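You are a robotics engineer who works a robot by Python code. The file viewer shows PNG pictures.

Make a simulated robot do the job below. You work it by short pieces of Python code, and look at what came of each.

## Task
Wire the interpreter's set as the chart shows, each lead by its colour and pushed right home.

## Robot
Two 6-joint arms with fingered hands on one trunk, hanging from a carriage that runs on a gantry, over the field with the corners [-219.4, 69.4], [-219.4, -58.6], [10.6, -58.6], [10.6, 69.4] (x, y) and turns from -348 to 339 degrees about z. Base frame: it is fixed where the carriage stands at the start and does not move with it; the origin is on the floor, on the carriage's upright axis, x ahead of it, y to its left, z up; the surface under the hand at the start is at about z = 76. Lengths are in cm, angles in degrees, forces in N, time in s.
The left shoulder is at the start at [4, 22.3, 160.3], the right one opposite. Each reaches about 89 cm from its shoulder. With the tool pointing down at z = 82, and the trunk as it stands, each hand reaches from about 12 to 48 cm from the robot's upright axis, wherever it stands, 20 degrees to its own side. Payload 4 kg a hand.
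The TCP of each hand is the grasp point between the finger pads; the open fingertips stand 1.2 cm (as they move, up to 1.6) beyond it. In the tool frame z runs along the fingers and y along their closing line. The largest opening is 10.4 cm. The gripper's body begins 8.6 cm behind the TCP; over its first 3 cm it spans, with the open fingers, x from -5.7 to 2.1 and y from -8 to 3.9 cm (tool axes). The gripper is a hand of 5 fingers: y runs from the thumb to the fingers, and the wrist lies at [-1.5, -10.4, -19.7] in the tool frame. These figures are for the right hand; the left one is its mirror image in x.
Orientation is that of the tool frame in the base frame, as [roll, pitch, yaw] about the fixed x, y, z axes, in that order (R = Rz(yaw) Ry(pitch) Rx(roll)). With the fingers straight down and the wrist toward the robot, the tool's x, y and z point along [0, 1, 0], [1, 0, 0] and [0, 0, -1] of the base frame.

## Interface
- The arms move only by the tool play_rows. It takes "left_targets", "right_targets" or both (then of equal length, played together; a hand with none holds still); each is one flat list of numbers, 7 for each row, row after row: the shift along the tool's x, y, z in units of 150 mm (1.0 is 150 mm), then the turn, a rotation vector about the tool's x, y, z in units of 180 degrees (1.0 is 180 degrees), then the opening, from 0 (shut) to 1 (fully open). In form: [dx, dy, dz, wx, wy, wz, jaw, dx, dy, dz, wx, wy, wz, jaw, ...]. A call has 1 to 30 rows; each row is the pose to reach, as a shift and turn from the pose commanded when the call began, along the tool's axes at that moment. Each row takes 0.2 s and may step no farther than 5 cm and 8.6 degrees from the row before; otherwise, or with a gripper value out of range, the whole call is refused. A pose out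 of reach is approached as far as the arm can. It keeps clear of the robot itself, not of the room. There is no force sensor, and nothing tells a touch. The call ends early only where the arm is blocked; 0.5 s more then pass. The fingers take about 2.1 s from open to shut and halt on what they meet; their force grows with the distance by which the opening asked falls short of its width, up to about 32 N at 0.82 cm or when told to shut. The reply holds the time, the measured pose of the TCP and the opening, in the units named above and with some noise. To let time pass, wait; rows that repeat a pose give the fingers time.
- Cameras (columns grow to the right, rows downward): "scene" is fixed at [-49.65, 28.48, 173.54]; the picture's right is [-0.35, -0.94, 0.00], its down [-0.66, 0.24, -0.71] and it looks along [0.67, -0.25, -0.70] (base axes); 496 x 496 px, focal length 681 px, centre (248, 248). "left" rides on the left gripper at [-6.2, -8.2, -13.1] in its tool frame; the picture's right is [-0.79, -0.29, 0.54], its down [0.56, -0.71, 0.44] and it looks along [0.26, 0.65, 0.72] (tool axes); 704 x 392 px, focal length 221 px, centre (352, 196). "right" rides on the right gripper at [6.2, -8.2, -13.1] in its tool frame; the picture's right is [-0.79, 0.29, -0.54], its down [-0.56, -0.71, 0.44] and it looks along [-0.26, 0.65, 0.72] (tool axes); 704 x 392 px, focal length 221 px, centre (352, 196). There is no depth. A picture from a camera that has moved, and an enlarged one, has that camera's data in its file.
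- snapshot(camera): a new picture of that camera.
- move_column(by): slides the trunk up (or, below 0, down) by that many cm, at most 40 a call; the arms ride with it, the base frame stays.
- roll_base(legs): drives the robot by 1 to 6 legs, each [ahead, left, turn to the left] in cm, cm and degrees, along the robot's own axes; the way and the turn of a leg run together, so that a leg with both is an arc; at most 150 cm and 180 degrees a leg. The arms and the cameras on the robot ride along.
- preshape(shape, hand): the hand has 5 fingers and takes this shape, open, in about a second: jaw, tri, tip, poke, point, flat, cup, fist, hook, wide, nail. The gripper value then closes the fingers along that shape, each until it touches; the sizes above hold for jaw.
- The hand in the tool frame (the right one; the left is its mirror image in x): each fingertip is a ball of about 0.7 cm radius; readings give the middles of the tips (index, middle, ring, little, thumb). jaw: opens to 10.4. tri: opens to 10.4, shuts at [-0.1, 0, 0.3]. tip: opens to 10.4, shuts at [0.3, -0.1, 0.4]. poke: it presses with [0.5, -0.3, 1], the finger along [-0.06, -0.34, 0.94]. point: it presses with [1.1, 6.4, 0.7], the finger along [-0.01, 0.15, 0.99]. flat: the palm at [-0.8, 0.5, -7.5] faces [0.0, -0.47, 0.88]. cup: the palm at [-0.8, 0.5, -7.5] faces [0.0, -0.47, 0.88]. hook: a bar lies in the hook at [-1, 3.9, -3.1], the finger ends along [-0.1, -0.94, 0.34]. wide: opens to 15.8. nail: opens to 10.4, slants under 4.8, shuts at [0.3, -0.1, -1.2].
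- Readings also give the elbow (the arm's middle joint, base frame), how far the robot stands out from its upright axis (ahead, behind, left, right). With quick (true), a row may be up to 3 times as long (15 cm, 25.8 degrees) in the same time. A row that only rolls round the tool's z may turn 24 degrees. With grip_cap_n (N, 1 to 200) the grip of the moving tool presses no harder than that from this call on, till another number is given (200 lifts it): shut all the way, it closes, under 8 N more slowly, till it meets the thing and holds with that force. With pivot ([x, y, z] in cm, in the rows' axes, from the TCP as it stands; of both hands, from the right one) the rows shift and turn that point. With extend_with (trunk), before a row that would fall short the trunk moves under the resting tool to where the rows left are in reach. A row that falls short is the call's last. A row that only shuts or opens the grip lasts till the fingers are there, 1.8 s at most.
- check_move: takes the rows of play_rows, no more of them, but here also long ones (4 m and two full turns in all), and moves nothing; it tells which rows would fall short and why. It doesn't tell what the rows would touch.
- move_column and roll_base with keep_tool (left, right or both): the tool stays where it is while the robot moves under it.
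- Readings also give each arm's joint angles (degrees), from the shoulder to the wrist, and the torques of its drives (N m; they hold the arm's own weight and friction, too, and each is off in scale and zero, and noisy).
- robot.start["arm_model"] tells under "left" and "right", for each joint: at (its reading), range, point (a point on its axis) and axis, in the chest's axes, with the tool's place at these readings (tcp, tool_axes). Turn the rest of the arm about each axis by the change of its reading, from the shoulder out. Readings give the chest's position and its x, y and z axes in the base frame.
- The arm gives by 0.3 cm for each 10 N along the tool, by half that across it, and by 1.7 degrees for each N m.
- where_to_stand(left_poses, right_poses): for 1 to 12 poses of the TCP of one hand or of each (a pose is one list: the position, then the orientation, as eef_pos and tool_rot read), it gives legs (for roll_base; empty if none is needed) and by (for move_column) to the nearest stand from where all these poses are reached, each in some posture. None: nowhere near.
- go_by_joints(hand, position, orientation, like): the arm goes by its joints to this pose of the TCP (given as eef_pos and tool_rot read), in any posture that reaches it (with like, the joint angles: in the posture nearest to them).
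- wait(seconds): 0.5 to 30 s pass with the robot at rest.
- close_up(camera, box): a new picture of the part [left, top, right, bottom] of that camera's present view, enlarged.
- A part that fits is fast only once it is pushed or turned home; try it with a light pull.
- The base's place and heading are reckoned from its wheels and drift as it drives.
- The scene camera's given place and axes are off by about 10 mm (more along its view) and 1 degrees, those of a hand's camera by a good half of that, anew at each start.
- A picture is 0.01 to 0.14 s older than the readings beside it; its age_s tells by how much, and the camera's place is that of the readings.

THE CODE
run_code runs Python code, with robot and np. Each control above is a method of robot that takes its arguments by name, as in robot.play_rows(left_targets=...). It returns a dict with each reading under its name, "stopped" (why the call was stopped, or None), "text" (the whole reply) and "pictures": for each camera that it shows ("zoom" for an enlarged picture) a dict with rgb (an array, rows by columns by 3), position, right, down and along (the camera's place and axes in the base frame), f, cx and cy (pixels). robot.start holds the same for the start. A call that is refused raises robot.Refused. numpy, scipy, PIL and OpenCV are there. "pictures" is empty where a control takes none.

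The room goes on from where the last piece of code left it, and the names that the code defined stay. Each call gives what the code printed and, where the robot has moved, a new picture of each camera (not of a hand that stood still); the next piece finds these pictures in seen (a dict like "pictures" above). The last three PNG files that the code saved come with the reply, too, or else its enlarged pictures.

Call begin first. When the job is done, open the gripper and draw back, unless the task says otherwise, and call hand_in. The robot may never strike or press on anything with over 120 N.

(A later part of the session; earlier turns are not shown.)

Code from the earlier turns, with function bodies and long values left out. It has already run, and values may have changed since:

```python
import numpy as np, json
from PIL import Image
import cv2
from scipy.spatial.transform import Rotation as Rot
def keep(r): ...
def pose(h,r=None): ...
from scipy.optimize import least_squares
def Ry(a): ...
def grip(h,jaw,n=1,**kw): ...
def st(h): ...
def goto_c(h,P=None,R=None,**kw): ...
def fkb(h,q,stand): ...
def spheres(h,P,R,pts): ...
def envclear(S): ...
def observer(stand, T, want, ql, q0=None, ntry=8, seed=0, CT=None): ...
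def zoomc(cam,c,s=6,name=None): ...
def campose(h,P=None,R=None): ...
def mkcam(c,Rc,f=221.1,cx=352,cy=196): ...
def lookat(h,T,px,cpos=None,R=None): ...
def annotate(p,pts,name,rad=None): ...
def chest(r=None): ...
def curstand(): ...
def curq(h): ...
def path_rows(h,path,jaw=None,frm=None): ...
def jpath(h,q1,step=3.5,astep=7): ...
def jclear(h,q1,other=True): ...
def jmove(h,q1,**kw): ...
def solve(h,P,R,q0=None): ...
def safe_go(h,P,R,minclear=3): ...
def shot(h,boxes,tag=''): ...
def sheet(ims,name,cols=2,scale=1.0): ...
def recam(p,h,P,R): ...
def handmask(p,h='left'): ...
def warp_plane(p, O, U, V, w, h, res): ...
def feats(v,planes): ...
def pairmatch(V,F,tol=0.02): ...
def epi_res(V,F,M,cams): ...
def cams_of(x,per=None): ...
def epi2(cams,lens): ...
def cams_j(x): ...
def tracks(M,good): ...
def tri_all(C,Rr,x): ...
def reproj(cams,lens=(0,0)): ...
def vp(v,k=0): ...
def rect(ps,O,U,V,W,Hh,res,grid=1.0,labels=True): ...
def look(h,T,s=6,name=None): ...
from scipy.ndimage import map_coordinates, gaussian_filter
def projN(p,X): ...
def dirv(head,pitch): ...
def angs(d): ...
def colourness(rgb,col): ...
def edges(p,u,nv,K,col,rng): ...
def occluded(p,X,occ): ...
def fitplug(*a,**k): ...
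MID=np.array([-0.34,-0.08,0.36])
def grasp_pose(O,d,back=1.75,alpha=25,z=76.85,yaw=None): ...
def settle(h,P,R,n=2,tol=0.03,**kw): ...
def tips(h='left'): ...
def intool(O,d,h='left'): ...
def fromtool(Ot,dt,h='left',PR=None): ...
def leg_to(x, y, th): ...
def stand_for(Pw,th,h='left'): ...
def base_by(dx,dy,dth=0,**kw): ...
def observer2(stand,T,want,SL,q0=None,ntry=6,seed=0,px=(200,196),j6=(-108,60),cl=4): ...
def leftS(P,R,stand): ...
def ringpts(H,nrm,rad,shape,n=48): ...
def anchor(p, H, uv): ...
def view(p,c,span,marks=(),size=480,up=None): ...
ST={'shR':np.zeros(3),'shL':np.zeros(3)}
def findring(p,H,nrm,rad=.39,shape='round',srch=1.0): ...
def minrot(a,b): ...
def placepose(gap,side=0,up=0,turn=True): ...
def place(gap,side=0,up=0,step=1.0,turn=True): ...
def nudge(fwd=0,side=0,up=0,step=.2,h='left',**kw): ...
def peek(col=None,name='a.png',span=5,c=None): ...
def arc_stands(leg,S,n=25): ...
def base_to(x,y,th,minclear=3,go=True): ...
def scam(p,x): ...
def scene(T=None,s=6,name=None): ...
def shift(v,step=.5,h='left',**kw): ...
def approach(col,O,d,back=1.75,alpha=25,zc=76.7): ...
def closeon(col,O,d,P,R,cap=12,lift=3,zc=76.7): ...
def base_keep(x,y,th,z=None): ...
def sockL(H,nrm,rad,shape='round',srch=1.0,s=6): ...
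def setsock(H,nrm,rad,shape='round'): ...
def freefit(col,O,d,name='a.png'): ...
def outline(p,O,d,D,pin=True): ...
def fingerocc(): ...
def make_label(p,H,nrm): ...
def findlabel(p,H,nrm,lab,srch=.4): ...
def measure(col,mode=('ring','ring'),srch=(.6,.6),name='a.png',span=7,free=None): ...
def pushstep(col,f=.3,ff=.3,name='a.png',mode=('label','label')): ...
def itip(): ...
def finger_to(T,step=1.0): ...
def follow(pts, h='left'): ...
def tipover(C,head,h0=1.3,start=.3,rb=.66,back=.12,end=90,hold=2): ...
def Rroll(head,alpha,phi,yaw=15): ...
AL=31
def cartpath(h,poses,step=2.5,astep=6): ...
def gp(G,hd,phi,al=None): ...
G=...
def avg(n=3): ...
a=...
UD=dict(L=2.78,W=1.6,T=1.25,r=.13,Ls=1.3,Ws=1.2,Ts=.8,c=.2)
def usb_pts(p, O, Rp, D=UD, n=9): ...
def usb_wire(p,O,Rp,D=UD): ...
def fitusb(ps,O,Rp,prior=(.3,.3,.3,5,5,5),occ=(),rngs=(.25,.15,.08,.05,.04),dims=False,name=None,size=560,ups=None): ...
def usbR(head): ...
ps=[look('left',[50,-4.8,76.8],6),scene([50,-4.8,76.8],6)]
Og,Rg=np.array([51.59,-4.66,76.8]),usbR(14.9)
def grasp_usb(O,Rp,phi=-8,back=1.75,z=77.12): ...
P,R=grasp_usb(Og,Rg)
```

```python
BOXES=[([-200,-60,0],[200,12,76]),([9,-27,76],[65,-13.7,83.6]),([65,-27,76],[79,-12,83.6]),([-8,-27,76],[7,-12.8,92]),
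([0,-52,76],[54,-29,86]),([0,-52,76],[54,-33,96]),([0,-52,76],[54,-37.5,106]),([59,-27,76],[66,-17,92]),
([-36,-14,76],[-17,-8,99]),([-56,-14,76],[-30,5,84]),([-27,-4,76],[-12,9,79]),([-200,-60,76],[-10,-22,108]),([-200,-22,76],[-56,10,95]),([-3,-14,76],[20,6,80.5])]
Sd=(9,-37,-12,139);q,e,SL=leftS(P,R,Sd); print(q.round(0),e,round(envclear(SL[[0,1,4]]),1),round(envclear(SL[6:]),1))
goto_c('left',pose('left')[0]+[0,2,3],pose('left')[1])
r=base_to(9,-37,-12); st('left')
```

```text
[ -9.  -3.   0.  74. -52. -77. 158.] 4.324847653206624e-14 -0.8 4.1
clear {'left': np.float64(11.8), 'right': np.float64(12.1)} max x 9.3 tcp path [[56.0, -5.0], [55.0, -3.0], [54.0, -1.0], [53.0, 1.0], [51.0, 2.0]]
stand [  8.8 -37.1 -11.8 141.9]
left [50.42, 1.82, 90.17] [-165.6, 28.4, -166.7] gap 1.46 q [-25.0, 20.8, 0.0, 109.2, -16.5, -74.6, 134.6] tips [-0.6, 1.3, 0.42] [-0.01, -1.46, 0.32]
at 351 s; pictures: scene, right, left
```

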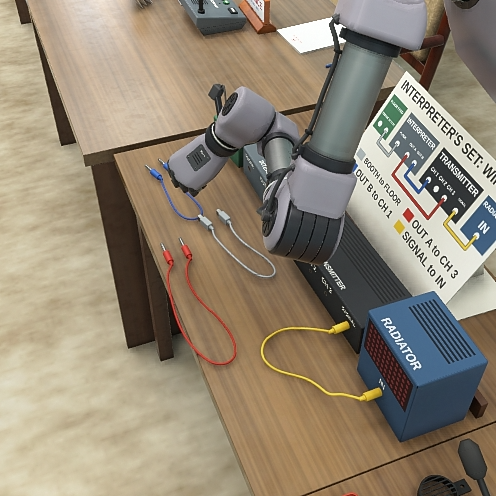

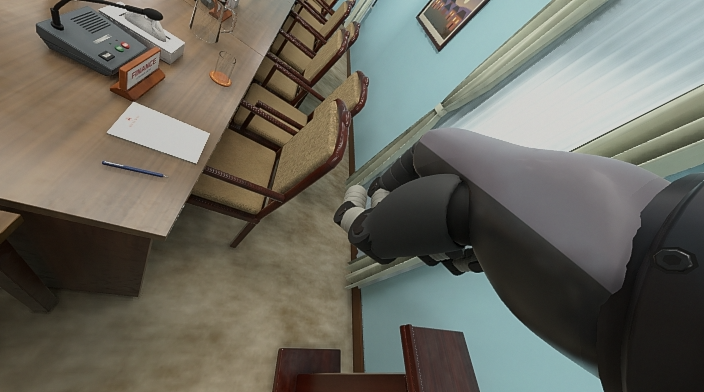

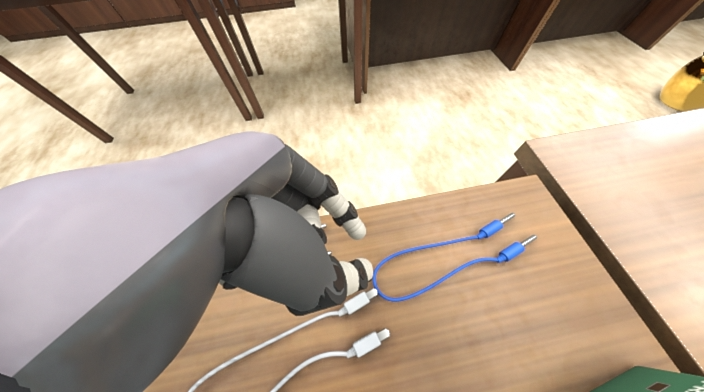

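```python
keep(robot.move_column(by=-3)); grip('left',.23,2)
P,R=grasp_usb(Og,Rg,z=76.98)
r=safe_go('left',P+[0,0,3.5],R,minclear=-3); keep(robot.wait(seconds=.5)); st('left')
flatp=(.5,.5,.01,.1,.1,5)
Og,Rg,_=fitusb([look('left',Og-Rg[:,0],4)],Og,Rg,prior=flatp,occ=fingerocc(),rngs=(.5,.3,.15,.08,.05),name='c.png')
P,R=grasp_usb(Og,Rg,z=76.98); goto_c('left',P+[0,0,1.0],R,step=.7); keep(robot.wait(seconds=.5))
Og,Rg,_=fitusb([look('left',Og-Rg[:,0],4,'b.png')],Og,Rg,prior=flatp,occ=fingerocc(),name='a.png')
P,R=grasp_usb(Og,Rg,z=76.98); print('to go',(P-pose('left')[0]).round(2),np.degrees(Rot.from_matrix(R@pose('left')[1].T).as_rotvec()).round(1)); st('left')
```

```text
left [49.38, -5.3, 80.56] [179.9, 31.8, -152.3] gap 2.34 q [-10.2, -3.4, 0.0, 82.2, -51.3, -81.5, 152.5] tips [-0.73, 1.79, 0.4] [0.04, -1.99, 0.31]
usb O [51.58 -4.8  76.8 ] head/pitch [13.9  0. ] wide axis elev 90.0 thin elev -0.0 [(37, 0.05)] 
usb O [51.6  -4.72 76.8 ] head/pitch [13.9 -0. ] wide axis elev 90.0 thin elev -0.0 [(51, 0.24)] 
to go [-0.06 -0.   -0.99] [ 0.  -0.1  0.2]
left [49.5, -5.28, 78.1] [179.8, 31.8, -153.6] gap 2.34 q [-9.1, -3.1, 0.0, 76.3, -51.9, -77.8, 155.7] tips [-0.73, 1.79, 0.4] [0.04, -1.99, 0.31]
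at 357 s; pictures: scene, right, left, c.png, b.png, a.png
```

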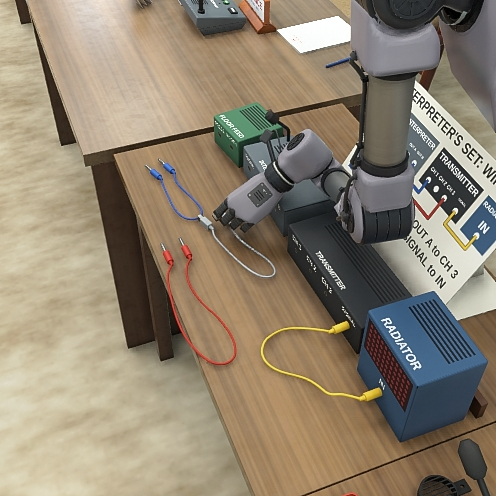

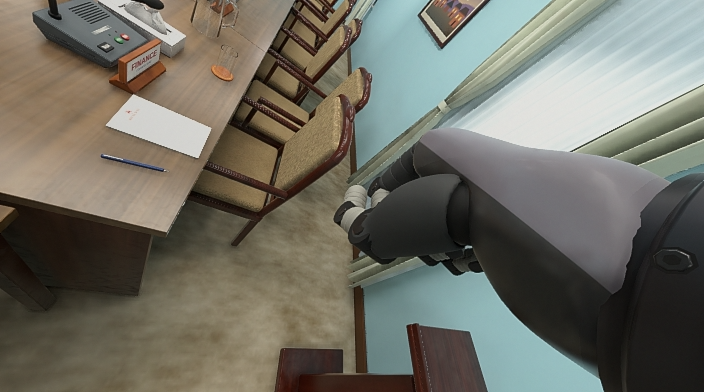

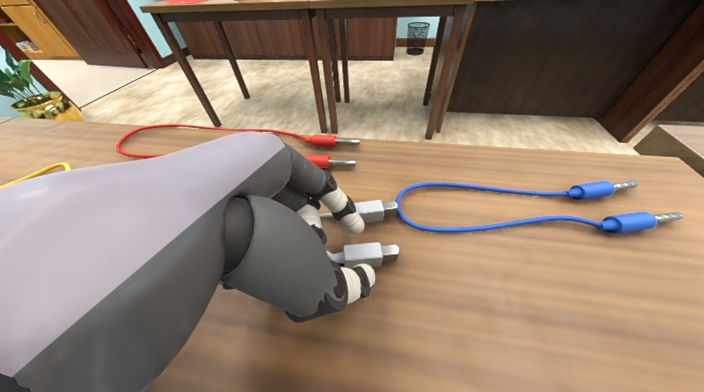

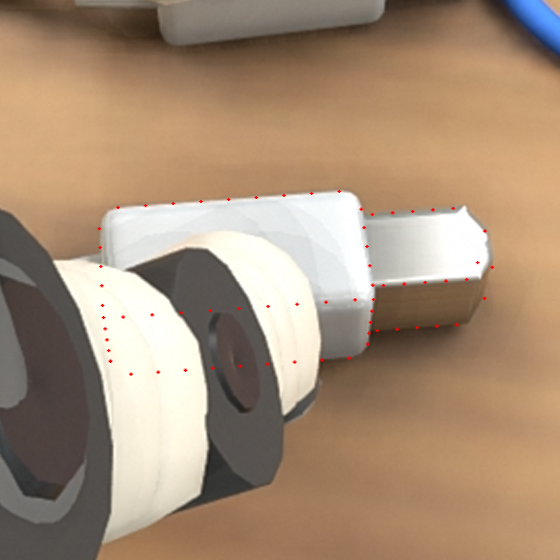

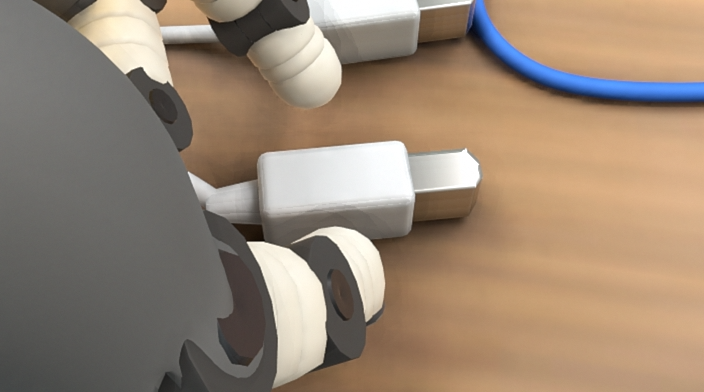

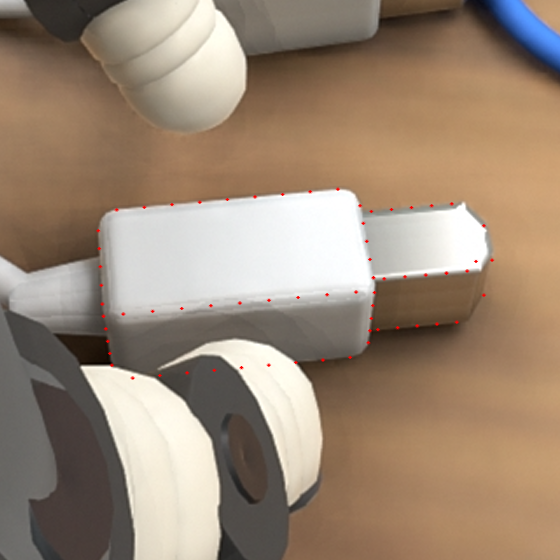

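```python
def usb_in(O,Rp): P,R=pose('left'); return R.T@(O-P),R.T@Rp
def usb_out(): P,R=pose('left'); return P+R@ST['Ot'],R@ST['Rt']
def close_usb(Og,Rg,P,cap=14):
    grip('left',.2,1); t0=avg(1)[0]
    shift(P-pose('left')[0],.35); print('tips',tips(),'dtorque',avg(1)[0]-t0)
    p1=look('left',Og-Rg[:,0],5); O1,R1,i1=fitusb([p1],Og,Rg,prior=flatp,occ=fingerocc())
    ST['Ot'],ST['Rt']=usb_in(O1,R1); print(ST['Ot'],ST['Rt'].T)
    grip('left',0,2,grip_cap_n=cap); st('left'); shift([0,0,3],.6); st('left')
    O,Rp=usb_out(); p2=look('left',O-Rp[:,0],5); O2,R2,i2=fitusb([p2],O,Rp,prior=(.15,.15,.1,5,5,5),occ=fingerocc())
    ST['Ot'],ST['Rt']=usb_in(O2,R2); print(ST['Ot'],ST['Rt'].T); sheet(i1+i2,'a.png')
close_usb(Og,Rg,P)
```

```text
shift asked [-0.05 -0.   -0.99] moved [ 0.   -0.08 -0.91]
tips (array([49.46, -3.41, 77.26]), array([50.45, -6.88, 76.93])) dtorque [-1.2 -0.2  0.  -0.9  0.6  0.  -0.2]
usb O [51.56 -4.7  76.78] head/pitch [15.1  0. ] wide axis elev 89.9 thin elev -0.1 [(53, 0.13)] 
[-1.62 -0.34  1.49] [[-0.83 -0.2   0.52]
 [-0.53 -0.   -0.85]
 [ 0.17 -0.98 -0.1 ]]
left [49.82, -5.15, 77.28] [-179.8, 32.2, -153.2] gap 0.55 q [-8.7, -2.9, 0.0, 74.2, -52.1, -76.6, 157.3] tips [-0.61, 0.82, 0.39] [0.04, -1.25, 0.28]
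shift asked [0 0 3] moved [-0.23 -0.1   2.8 ]
left [49.59, -5.25, 80.08] [179.9, 31.7, -153.4] gap 0.57 q [-10.2, -3.3, 0.0, 81.3, -51.5, -80.2, 152.6] tips [-0.6, 1.03, 0.53] [-0.07, -1.09, 0.21]
usb O [51.74 -4.72 79.55] head/pitch [12.9 -0.3] wide axis elev 89.0 thin elev -1.0 [(43, 0.35)] 
[-1.56 -0.49  1.59] [[-0.82 -0.24  0.51]
 [-0.53 -0.02 -0.85]
 [ 0.21 -0.97 -0.11]]
at 363 s; pictures: scene, left, a.png
```

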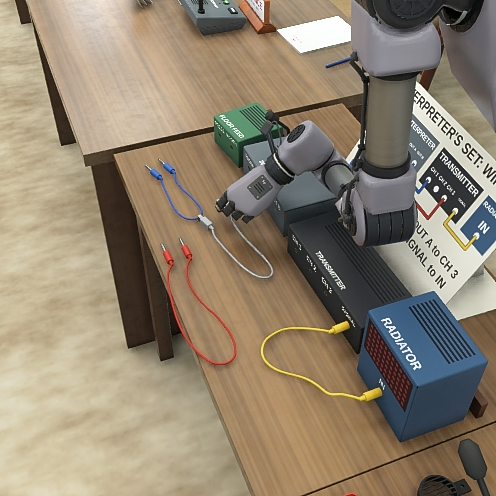

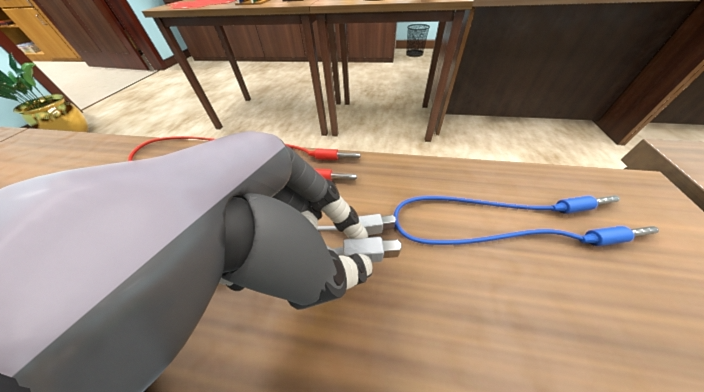

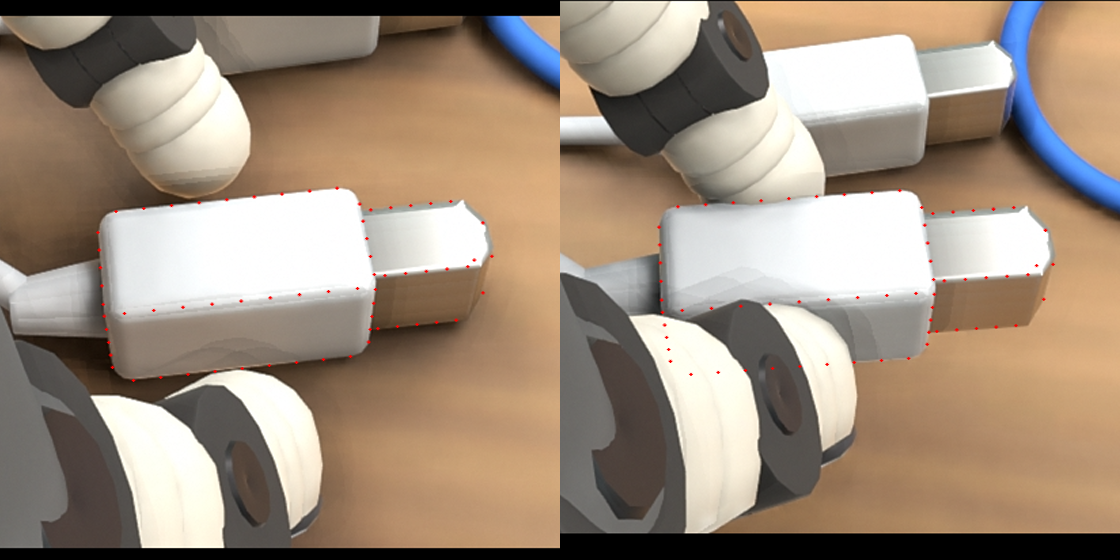

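```python
keep(robot.move_column(by=3.5))
P,R=gp([51,-2,85],-8,0); print(solve('left',P,R)); goto_c('left',P,R,step=1.5,astep=4); st('left')
base_to(9.3,28,-90,go=False)
```

```text
(array([-20.4 ,   8.15,   0.  ,  95.57, -33.6 , -65.22, 134.31]), np.float64(1.7447579629458285e-12), np.float64(20.15143490760773))
left [50.68, -1.95, 85.13] [-171.4, 30.1, -170.9] gap 0.57 q [-20.5, 8.2, 0.0, 95.6, -33.9, -65.0, 134.4] tips [-0.6, 1.03, 0.53] [-0.01, -1.19, 0.3]
clear {'left': np.float64(7.9), 'right': np.float64(12.6)} max x 9.3 tcp path [[51.0, -2.0], [51.0, -3.0], [52.0, -3.0], [52.0, -4.0], [52.0, -6.0]]
at 365 s; pictures: scene, right, left
```

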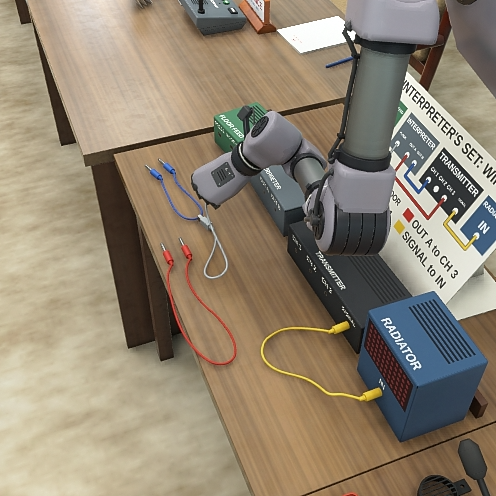

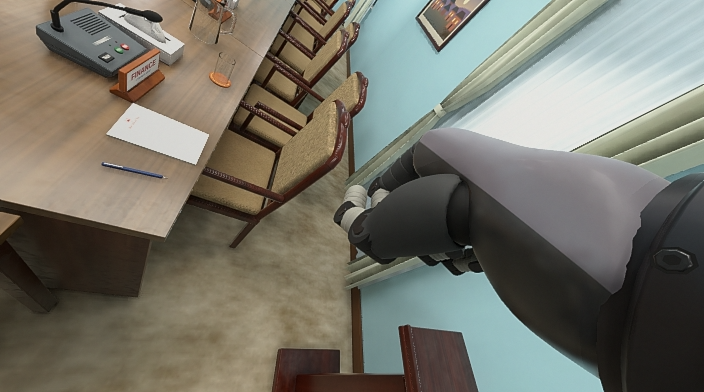

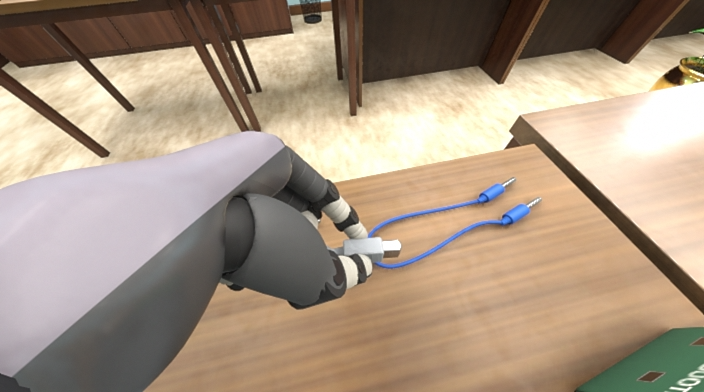

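```python
base_to(9.3,28,-90); st('left')
P,R=gp([59,-7,85.5],-90,40); print(solve('left',P,R)); goto_c('left',P,R,step=1.5,astep=5); st('left')
r=keep(robot.move_column(by=-6,keep_tool='left')); print(curstand())
P,R=gp([60,-7,84.5],-90,82); print(solve('left',P,R)); goto_c('left',P,R,step=1.5,astep=5); st('left')
a=scene([58,-8,80],3,'a.png')
```

```text
clear {'left': np.float64(7.9), 'right': np.float64(12.6)} max x 9.3 tcp path [[51.0, -2.0], [51.0, -3.0], [52.0, -3.0], [52.0, -4.0], [52.0, -6.0]]
stand [  9.   28.2 -89.1 142.5]
left [52.3, -4.78, 85.13] [-171.5, 30.2, 111.8] gap 0.61 q [-20.5, 8.1, 0.0, 95.6, -34.0, -65.0, 134.6] tips [-0.58, 0.9, 0.43] [-0.05, -1.33, 0.35]
(array([-21.48,  43.49,   0.  ,  93.58,  45.25, -54.95, 121.36]), np.float64(3.3368143210273475e-14), np.float64(44.51857830117649))
left [59.15, -6.56, 85.61] [-132.1, 12.3, 122.1] gap 0.49 q [-21.7, 43.9, 0.0, 93.6, 45.9, -54.8, 121.4] tips [-0.63, 0.84, 0.47] [0.13, -1.24, 0.21]
(np.float64(8.99), np.float64(28.12), np.float64(-89.14054182342767), np.float64(136.48))
(array([ -2.99,  51.07,   0.  ,  58.34, 104.95, -78.47,  85.47]), np.float64(4.7093747933620256e-14), np.float64(36.52647391585009))
left [60.2, -6.45, 84.41] [-96.8, -10.6, 122.6] gap 0.58 q [-2.5, 50.9, 0.0, 57.5, 104.8, -78.7, 85.0] tips [-0.67, 0.95, 0.37] [0.06, -1.3, 0.28]
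at 376 s; pictures: scene, right, left, a.png
```

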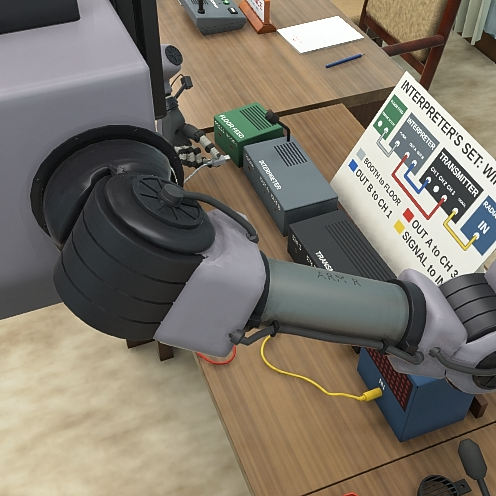

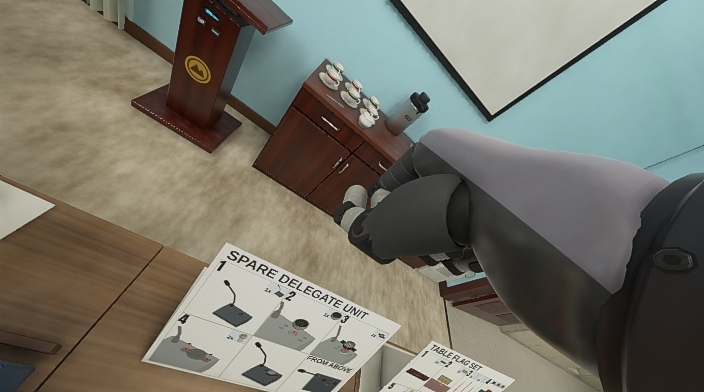

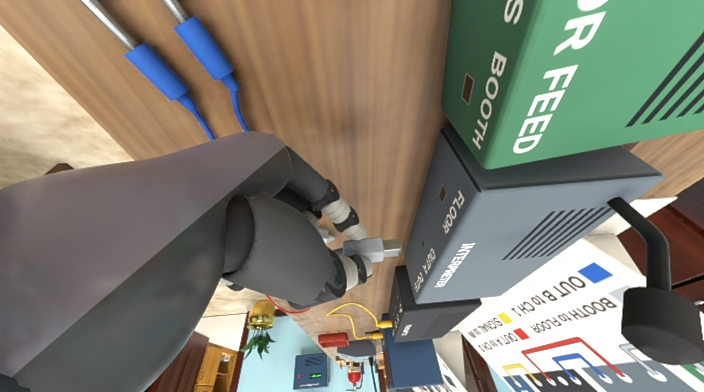

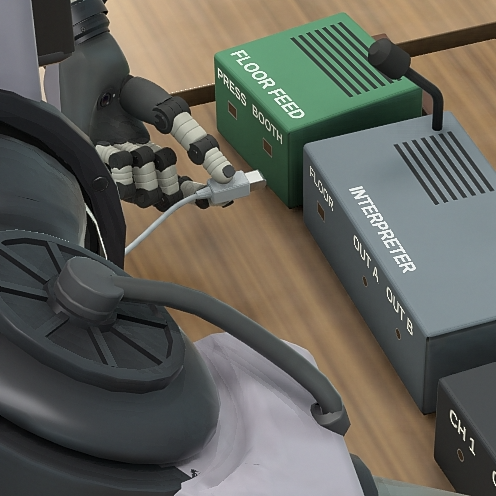

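```python
nF=dirv(-90,0); out=[]
for H,rad,shp in (([60,-14.4,80],0,'rect'),([51.5,-14.4,80],.39,'round'),([45.5,-14.4,80],.39,'round')):
    X,sc,im=sockL(np.array(H),nF,rad,shp,srch=.9); out.append((X,im)); print(X,sc)
Xs=np.array([o[0] for o in out]); sl=np.degrees(np.arctan(np.polyfit(Xs[:,0],Xs[:,1],1)[0])); print('face slope',sl)
sheet([o[1] for o in out],'b.png',cols=3)
def cam_at(h,T,s=6):
    key={'left':'shL','right':'shR','scene':'shS'}[h]
    p=scene(T-ST[key],s) if h=='scene' else look(h,T-ST[key],s)
    p['position']=p['position']+ST[key]; return p,key
def setsock2(H,nrm,rad,shape,other='scene'):
    ST.update(H=np.array(H,float),n=nrm,rad=rad,shape=shape,shL=np.zeros(3),shS=np.zeros(3),shR=np.zeros(3),cams=('left',other))
    p,key=cam_at(other,ST['H']); uv,s=findring(p,ST['H'],nrm,rad,shape,srch=1.6); p,sh=anchor(p,ST['H'],uv); ST[key]=sh; print(other,'ring',round(float(s),1),sh)
    pl,_=cam_at('left',ST['H']+[0,0,1],5); uv,s=findring(pl,ST['H'],nrm,rad,shape,srch=.3); pl,sh=anchor(pl,ST['H'],uv)
    ST['labs']=[make_label(pl,ST['H'],nrm),make_label(p,ST['H'],nrm)]
    Image.fromarray(view(p,ST['H'],8,[(projN(p,ringpts(ST['H'],nrm,rad if shape=='round' else 0,shape,16)),(255,0,255))],up=[0,0,1])).save('c.png')
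def anchored(T,mode,srch,zl=6):
    ps=[];sc=[];H,nrm=ST['H'],ST['n']
    for i,h in enumerate(ST['cams']):
        p,key=cam_at(h,T,zl if h=='left' else 6)
        if mode[i]:
            uv,s=findring(p,H,nrm,ST['rad'],ST['shape'],srch[i]) if mode[i]=='ring' else findlabel(p,H,nrm,ST['labs'][i],srch[i])
            sc.append(round(float(s),1))
            if s>(3.5 if mode[i]=='ring' else 12): p,sh=anchor(p,H,uv);ST[key]=ST[key]+sh
        ps.append(p)
    return ps,sc
def measure_usb(mode=('ring','ring'),srch=(.5,.2),name='a.png',prior=(.3,.3,.3,5,5,5)):
    keep(robot.wait(seconds=.5));H,nrm=ST['H'],ST['n'];O,Rp=usb_out();O=O+ST['shL'];dist=np.linalg.norm(O-H)
    ps,sc=anchored((O-2*Rp[:,0]+H)/2 if dist<5 else O,mode,srch,6 if dist<1.8 else 4.5)
    O,Rp=usb_out();O=O+ST['shL'];occ=[s+np.r_[ST['shL'],0] for s in fingerocc()]
    O,Rp,_=fitusb(ps,O,Rp,prior=prior,occ=occ);ST['Ot'],ST['Rt']=usb_in(O-ST['shL'],Rp);ST['O'],ST['Rp'],ST['d']=O,Rp,Rp[:,0];ST['dt']=ST['Rt'][:,0]
    d=Rp[:,0];U=np.array([-nrm[1],nrm[0],0]);e=O+d*UD['Ls']-H;t=tips();w=Rp[:,1]*np.sign(Rp[:,1]@U);ST['e']=np.array([e@nrm,e@U,e[2]])
    print('anchor',sc,'shL',ST['shL'],'shS',ST['shS'],'index/thumb in plug',(Rp.T@(t[0]+ST['shL']-O)).round(2),(Rp.T@(t[1]+ST['shL']-O)).round(2))
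    print('TIP side %.2f up %.2f depth %.2f | body gap %.2f | yaw err %.1f pitch %.1f roll(+side up) %.1f'%(e@U,e[2],e@nrm,(H-O)@nrm,(angs(d)[0]-angs(nrm)[0]+180)%360-180,angs(d)[1],np.degrees(np.arcsin(w[2]))))
    c=(O-2.6*d+H)/2 if dist<5 else O;sp=min(9,max(6,np.linalg.norm(O-3*d-H)+2))
    sheet([view(p,c,sp,[(usb_wire(p,O,Rp),(255,0,0)),(projN(p,ringpts(H,nrm,0,'rect',16)),(255,0,255))],size=700,up=[0,0,1]) for p in ps],name)
nF=dirv(-90+sl,0); setsock2(Xs[0],nF,0,'rect'); measure_usb(mode=(0,0))
```

```text
[ 60.01 -14.54  80.  ] 9.982785
[ 51.51 -14.52  80.  ] 7.192072
[ 45.51 -14.5   80.  ] 6.062253
face slope -0.14729855236959094
scene ring 3.3 [-0.01 -0.09  0.03]
usb O [59.81 -8.71 84.45] head/pitch [-87.8  -0.2] wide axis elev 2.8 thin elev 87.2 [(46, 0.4), (60, 0.22)] 
anchor [] shL [0. 0. 0.] shS [-0.01 -0.09  0.03] index/thumb in plug [-1.68  0.46 -1.15] [-1.85  0.26  1.2 ]
TIP side -0.17 up 4.44 depth -4.53 | body gap 5.83 | yaw err 2.4 pitch -0.2 roll(+side up) 2.8
at 377 s; pictures: scene, b.png, c.png, a.png
```

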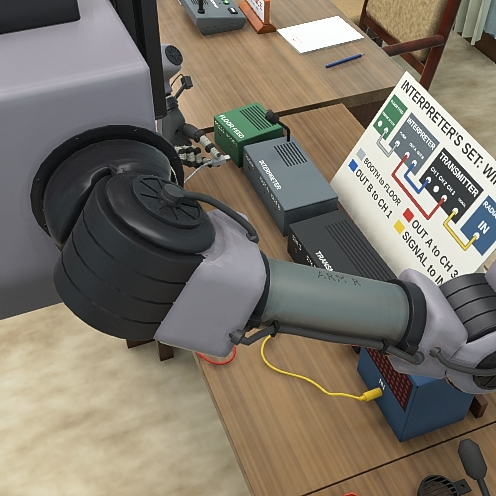

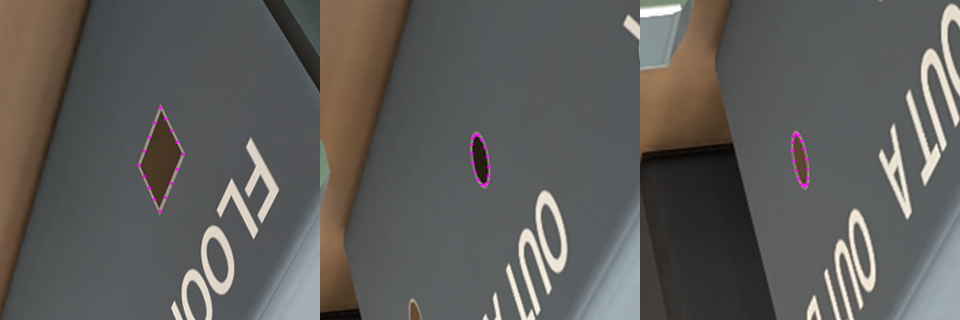

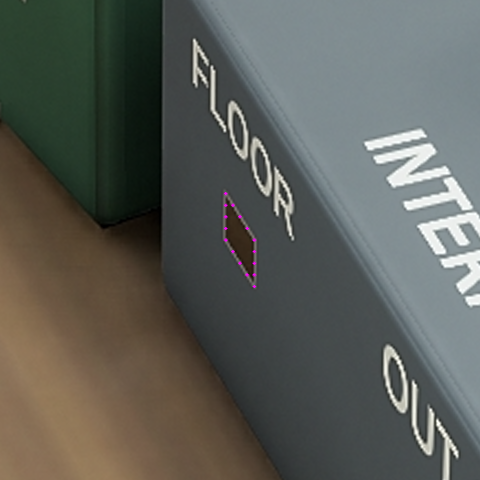

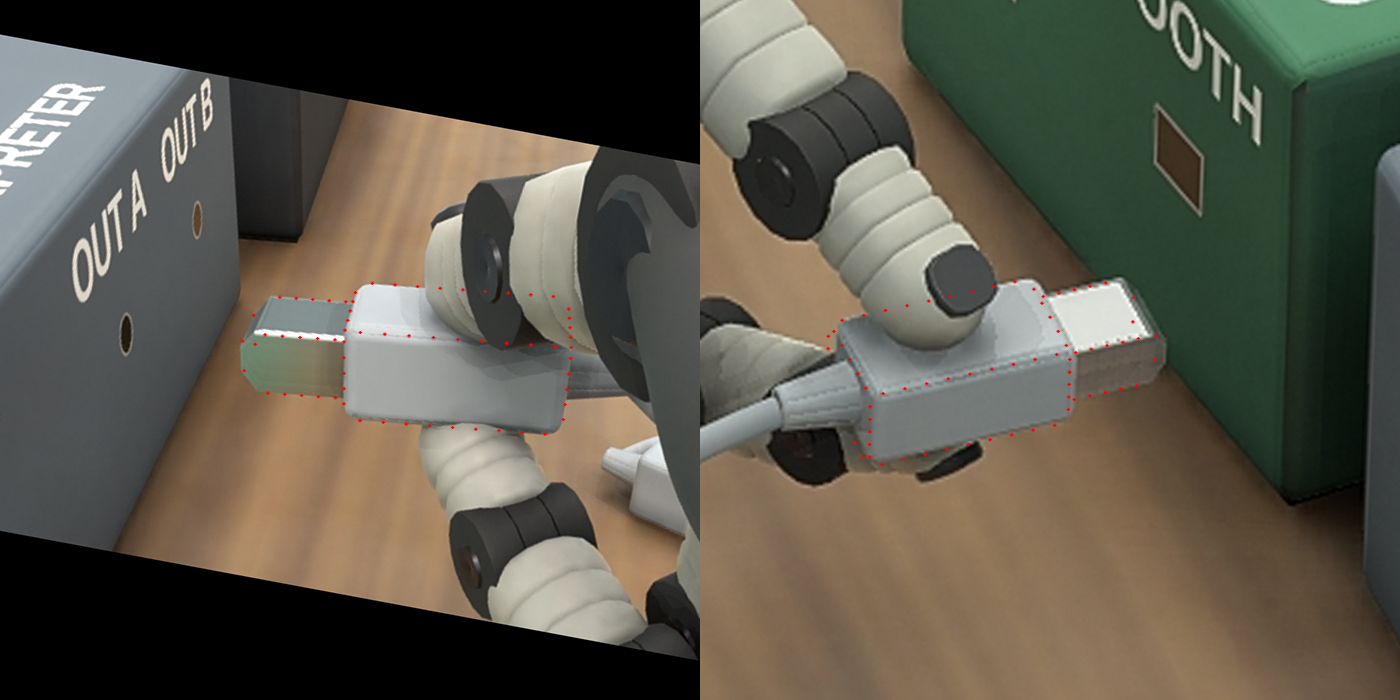

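```python
def place_usb(gap,side=0,up=0,step=.8):
    H,nrm=ST['H'],ST['n'];U=np.array([-nrm[1],nrm[0],0]);O,Rp=usb_out();w=U*np.sign(Rp[:,1]@U);Rt=np.c_[nrm,w,np.cross(nrm,w)]
    Rn=Rt@ST['Rt'].T;P=H-gap*nrm+side*U+[0,0,up]-ST['shL']-Rn@ST['Ot']
    r=goto_c('left',P,Rn,step=step,astep=3);print('pose err',(pose('left')[0]-P).round(2),np.degrees(Rot.from_matrix(pose('left')[1]@Rn.T).as_rotvec()).round(1));st('left')
def anchored(T,mode,srch,zl=6):
    ps=[];sc=[];H,nrm=ST['H'],ST['n']
    for i,h in enumerate(ST['cams']):
        p,key=cam_at(h,T,zl if h=='left' else 6)
        if mode[i]:
            uv,s=findring(p,H,nrm,ST['rad'],ST['shape'],srch[i]) if mode[i]=='ring' else findlabel(p,H,nrm,ST['labs'][i],srch[i])
            sc.append(round(float(s),1))
            if s>(2.5 if mode[i]=='ring' else 12): p,sh=anchor(p,H,uv);ST[key]=ST[key]+sh
        ps.append(p)
    return ps,sc
place_usb(4,0,1.2); place_usb(2.5,0,.1,step=.5); measure_usb()
```

```text
NOT MOVED: left hand would fall short: row 18, 19, 20 (row 18: the arm is stretched; short by 0.5 cm and 0.0 degrees; the last pose is in reach with the trunk moved by -10.0 cm; with extend_with the robot looks for a place from which the rows are in reach)
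pose err [-0.3   1.85  3.28] [ 0.3 -2.8  2.4]
left [60.21, -6.47, 84.42] [-96.9, -10.7, 122.8] gap 0.58 q [-2.6, 50.9, 0.0, 57.6, 104.8, -78.7, 85.0] tips [-0.67, 0.95, 0.37] [0.06, -1.3, 0.28]
NOT MOVED: left hand would fall short: row 14, 15, 16, 17, 18, 19, 20 (row 14: the arm is stretched; short by 0.5 cm and 0.0 degrees; the last pose is in reach with the trunk moved by -15.0 cm; with extend_with the robot looks for a place from which the rows are in reach)
pose err [-0.3   3.35  4.38] [ 0.3 -2.8  2.4]
left [60.21, -6.47, 84.42] [-96.9, -10.7, 122.8] gap 0.58 q [-2.6, 50.9, 0.0, 57.6, 104.8, -78.7, 85.0] tips [-0.67, 0.95, 0.37] [0.06, -1.3, 0.28]
usb O [59.81 -8.71 84.45] head/pitch [-87.4   0.1] wide axis elev 2.8 thin elev 87.2 [(46, 0.34), (59, 0.25)] 
anchor [-0.0, 2.3] shL [0. 0. 0.] shS [-0.01 -0.09  0.03] index/thumb in plug [-1.68  0.48 -1.15] [-1.85  0.28  1.21]
TIP side -0.15 up 4.45 depth -4.53 | body gap 5.82 | yaw err 2.7 pitch 0.1 roll(+side up) 2.8
at 377 s; pictures: scene, a.png
```

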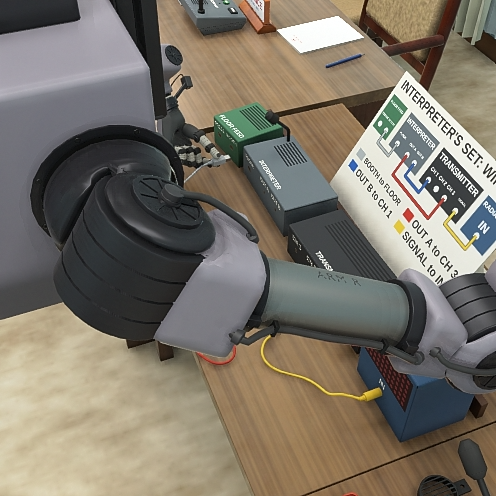

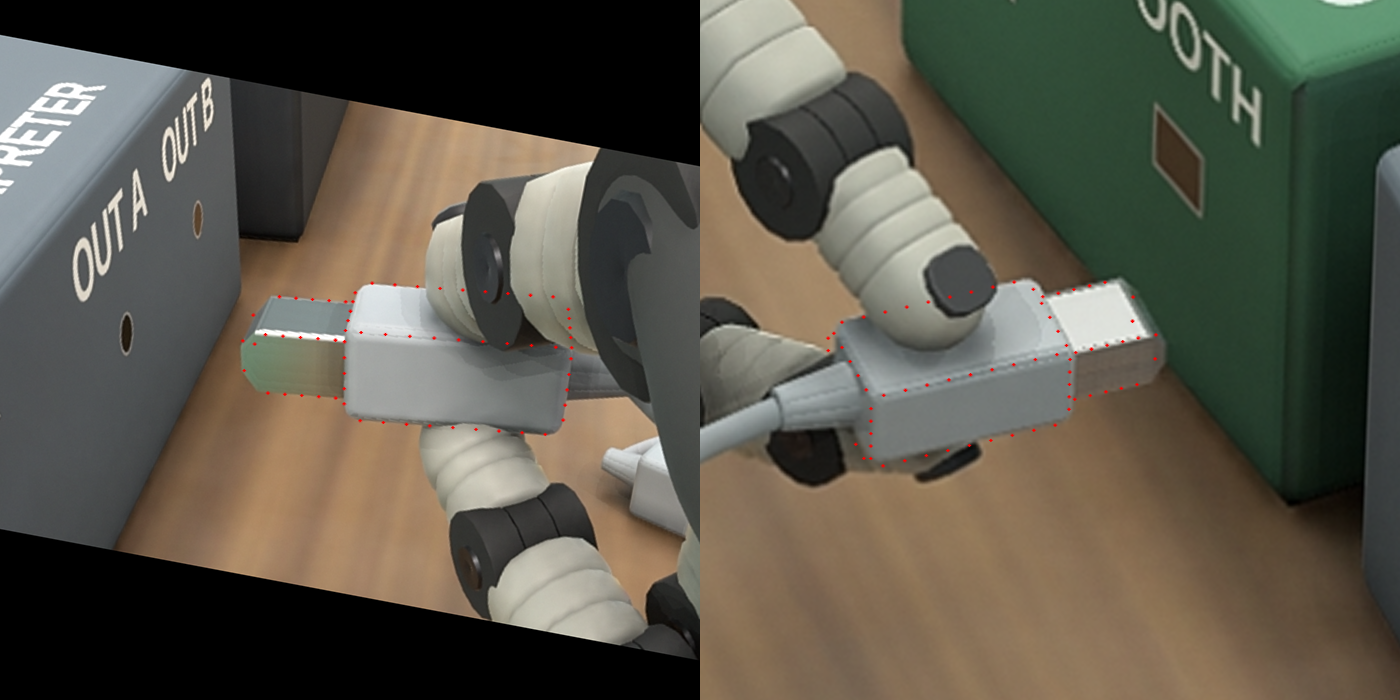

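```python
S=curstand(); print(envclear(spheres('right',*fkb('right',curq('right'),(S[0],S[1],S[2],127)))))
r=keep(robot.move_column(by=-9.5,keep_tool='left')); print(curstand(),r['stopped']); st('left')
place_usb(4,0,1.2); place_usb(2.5,0,.1,step=.5); measure_usb()
```

```text
6.177834664429623
(np.float64(9.02), np.float64(28.15), np.float64(-89.14054182342767), np.float64(127.2)) None
left [60.21, -6.46, 84.43] [-96.9, -10.6, 122.7] gap 0.58 q [-20.7, 70.1, 0.0, 78.1, 126.4, -67.1, 92.2] tips [-0.67, 0.95, 0.37] [0.06, -1.3, 0.28]
pose err [ 0.04 -0.03  0.07] [ 0.2  0.1 -0.2]
left [60.58, -8.35, 81.22] [-94.5, -12.3, 119.3] gap 0.58 q [-1.8, 56.3, 0.0, 62.6, 109.9, -83.7, 89.9] tips [-0.67, 0.95, 0.37] [0.06, -1.3, 0.28]
pose err [-0.08 -0.05 -0.07] [-0.5 -0.2 -0.3]
left [60.45, -9.87, 79.98] [-94.4, -11.5, 119.2] gap 0.58 q [3.9, 52.7, 0.0, 57.4, 104.5, -85.9, 88.3] tips [-0.67, 0.95, 0.37] [0.06, -1.3, 0.28]
usb O [ 59.97 -12.08  80.08] head/pitch [-91.3   0.4] wide axis elev 0.7 thin elev 89.2 [(46, 0.28), (58, 0.26)] 
anchor [8.7, 4.3] shL [-0.01 -0.    0.02] shS [-0.02 -0.09  0.02] index/thumb in plug [-1.67  0.38 -1.18] [-1.84  0.2   1.17]
TIP side -0.07 up 0.09 depth -1.16 | body gap 2.46 | yaw err -1.2 pitch 0.4 roll(+side up) 0.7
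at 382 s; pictures: scene, right, left, a.png
```

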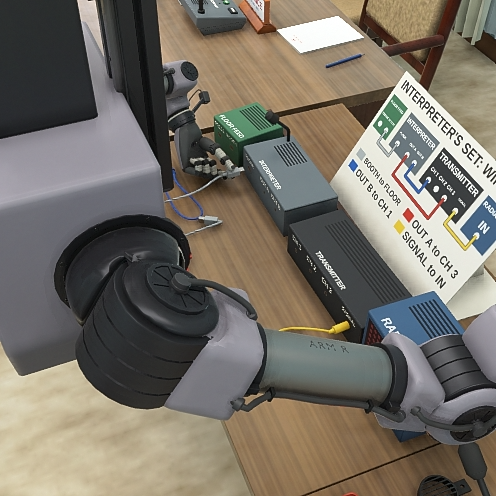

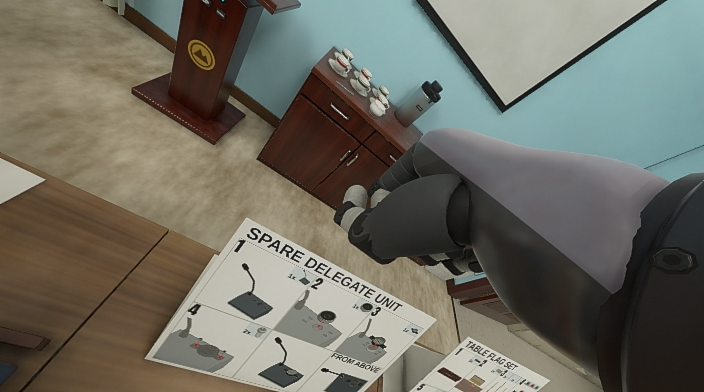

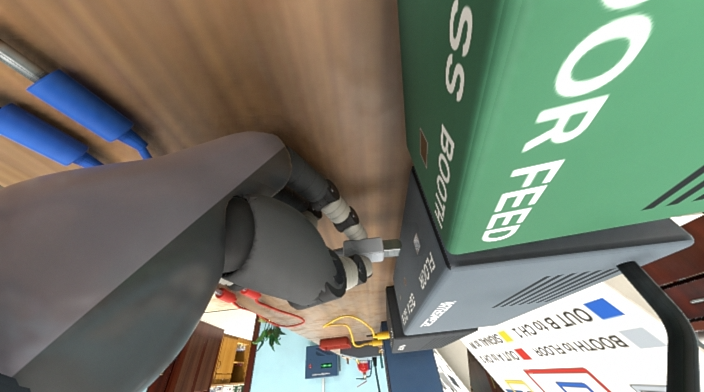

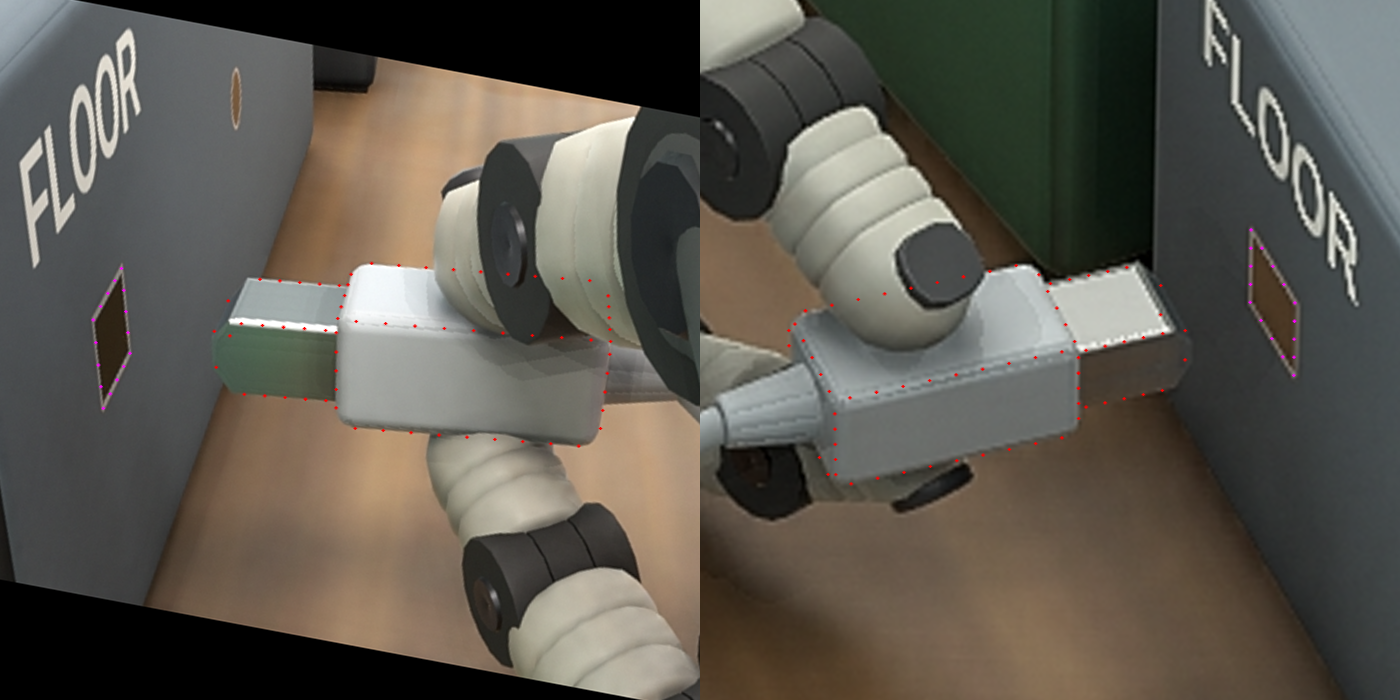

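```python
nudge(.88,.07,-.09,step=.3); measure_usb(('label','label'),(.3,.15))
```

```text
asked 0.88 0.07 -0.09 moved 0.87 0.10 -0.14 dtorque [ 1.4 -0.9  0.7  0.5 -0.1 -0.  -0.1] tips [-0.67, 0.95, 0.37] [0.06, -1.3, 0.28]
usb O [ 59.99 -12.92  79.95] head/pitch [-91.1   0.2] wide axis elev 0.5 thin elev 89.5 [(44, 0.49), (59, 0.28)] 
anchor [67.2, 71.0] shL [-0.03  0.04  0.06] shS [-0.01 -0.09  0.03] index/thumb in plug [-1.68  0.45 -1.15] [-1.85  0.26  1.2 ]
TIP side -0.05 up -0.05 depth -0.31 | body gap 1.61 | yaw err -0.9 pitch 0.2 roll(+side up) 0.5
at 384 s; pictures: scene, left, a.png
```

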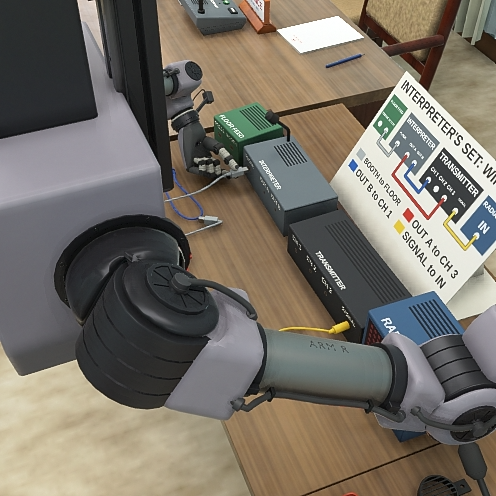

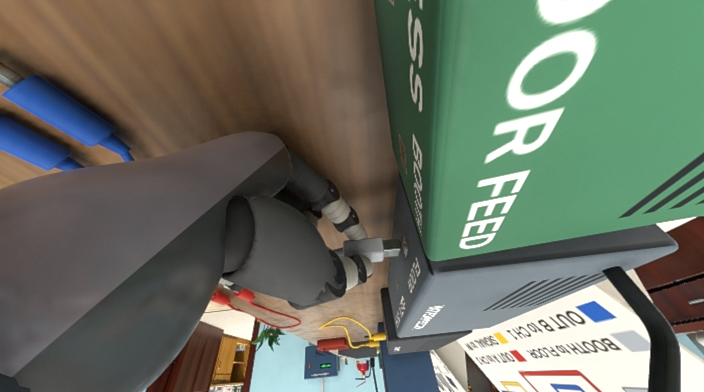

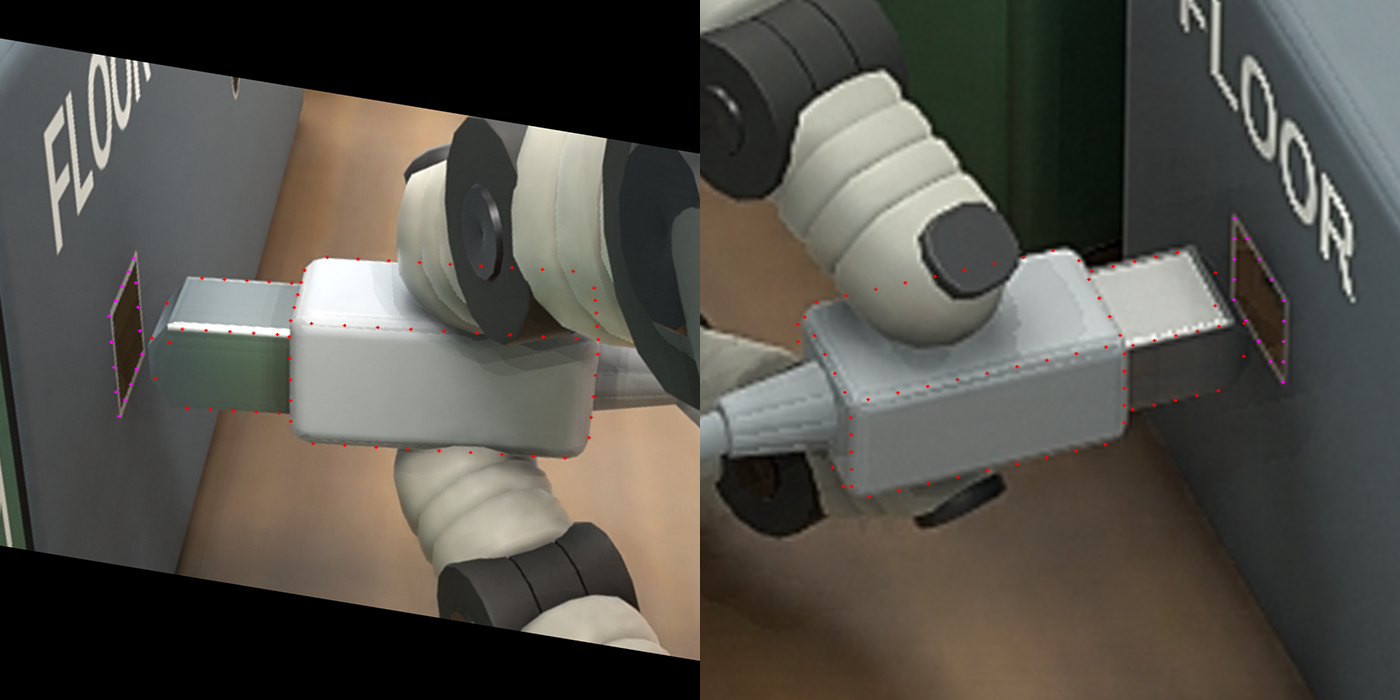

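```python
nudge(.15,.04,.05); nudge(.6,0,0,step=.15); measure_usb(('label','label'),(.3,.15))
```

```text
asked 0.15 0.04 0.05 moved 0.12 0.05 0.15 dtorque [ 0.7 -0.1  0.   0.1 -0.1 -0.  -0. ] tips [-0.67, 0.95, 0.37] [0.06, -1.3, 0.28]
asked 0.60 0.00 0.00 moved 0.40 0.02 -0.16 dtorque [0.2 0.1 0.2 0.8 0.3 0.5 0.1] tips [-0.67, 0.95, 0.37] [0.06, -1.3, 0.28]
usb O [ 60.05 -13.55  79.97] head/pitch [-93.6   1.6] wide axis elev 0.2 thin elev 88.4 [(42, 0.31), (56, 0.25)] 
anchor [41.1, 69.8] shL [-0.01 -0.12  0.05] shS [-0.   -0.09  0.03] index/thumb in plug [-1.67  0.41 -1.13] [-1.7   0.23  1.02]
TIP side -0.04 up 0.01 depth 0.31 | body gap 0.99 | yaw err -3.5 pitch 1.6 roll(+side up) 0.2
at 386 s; pictures: scene, left, a.png
```

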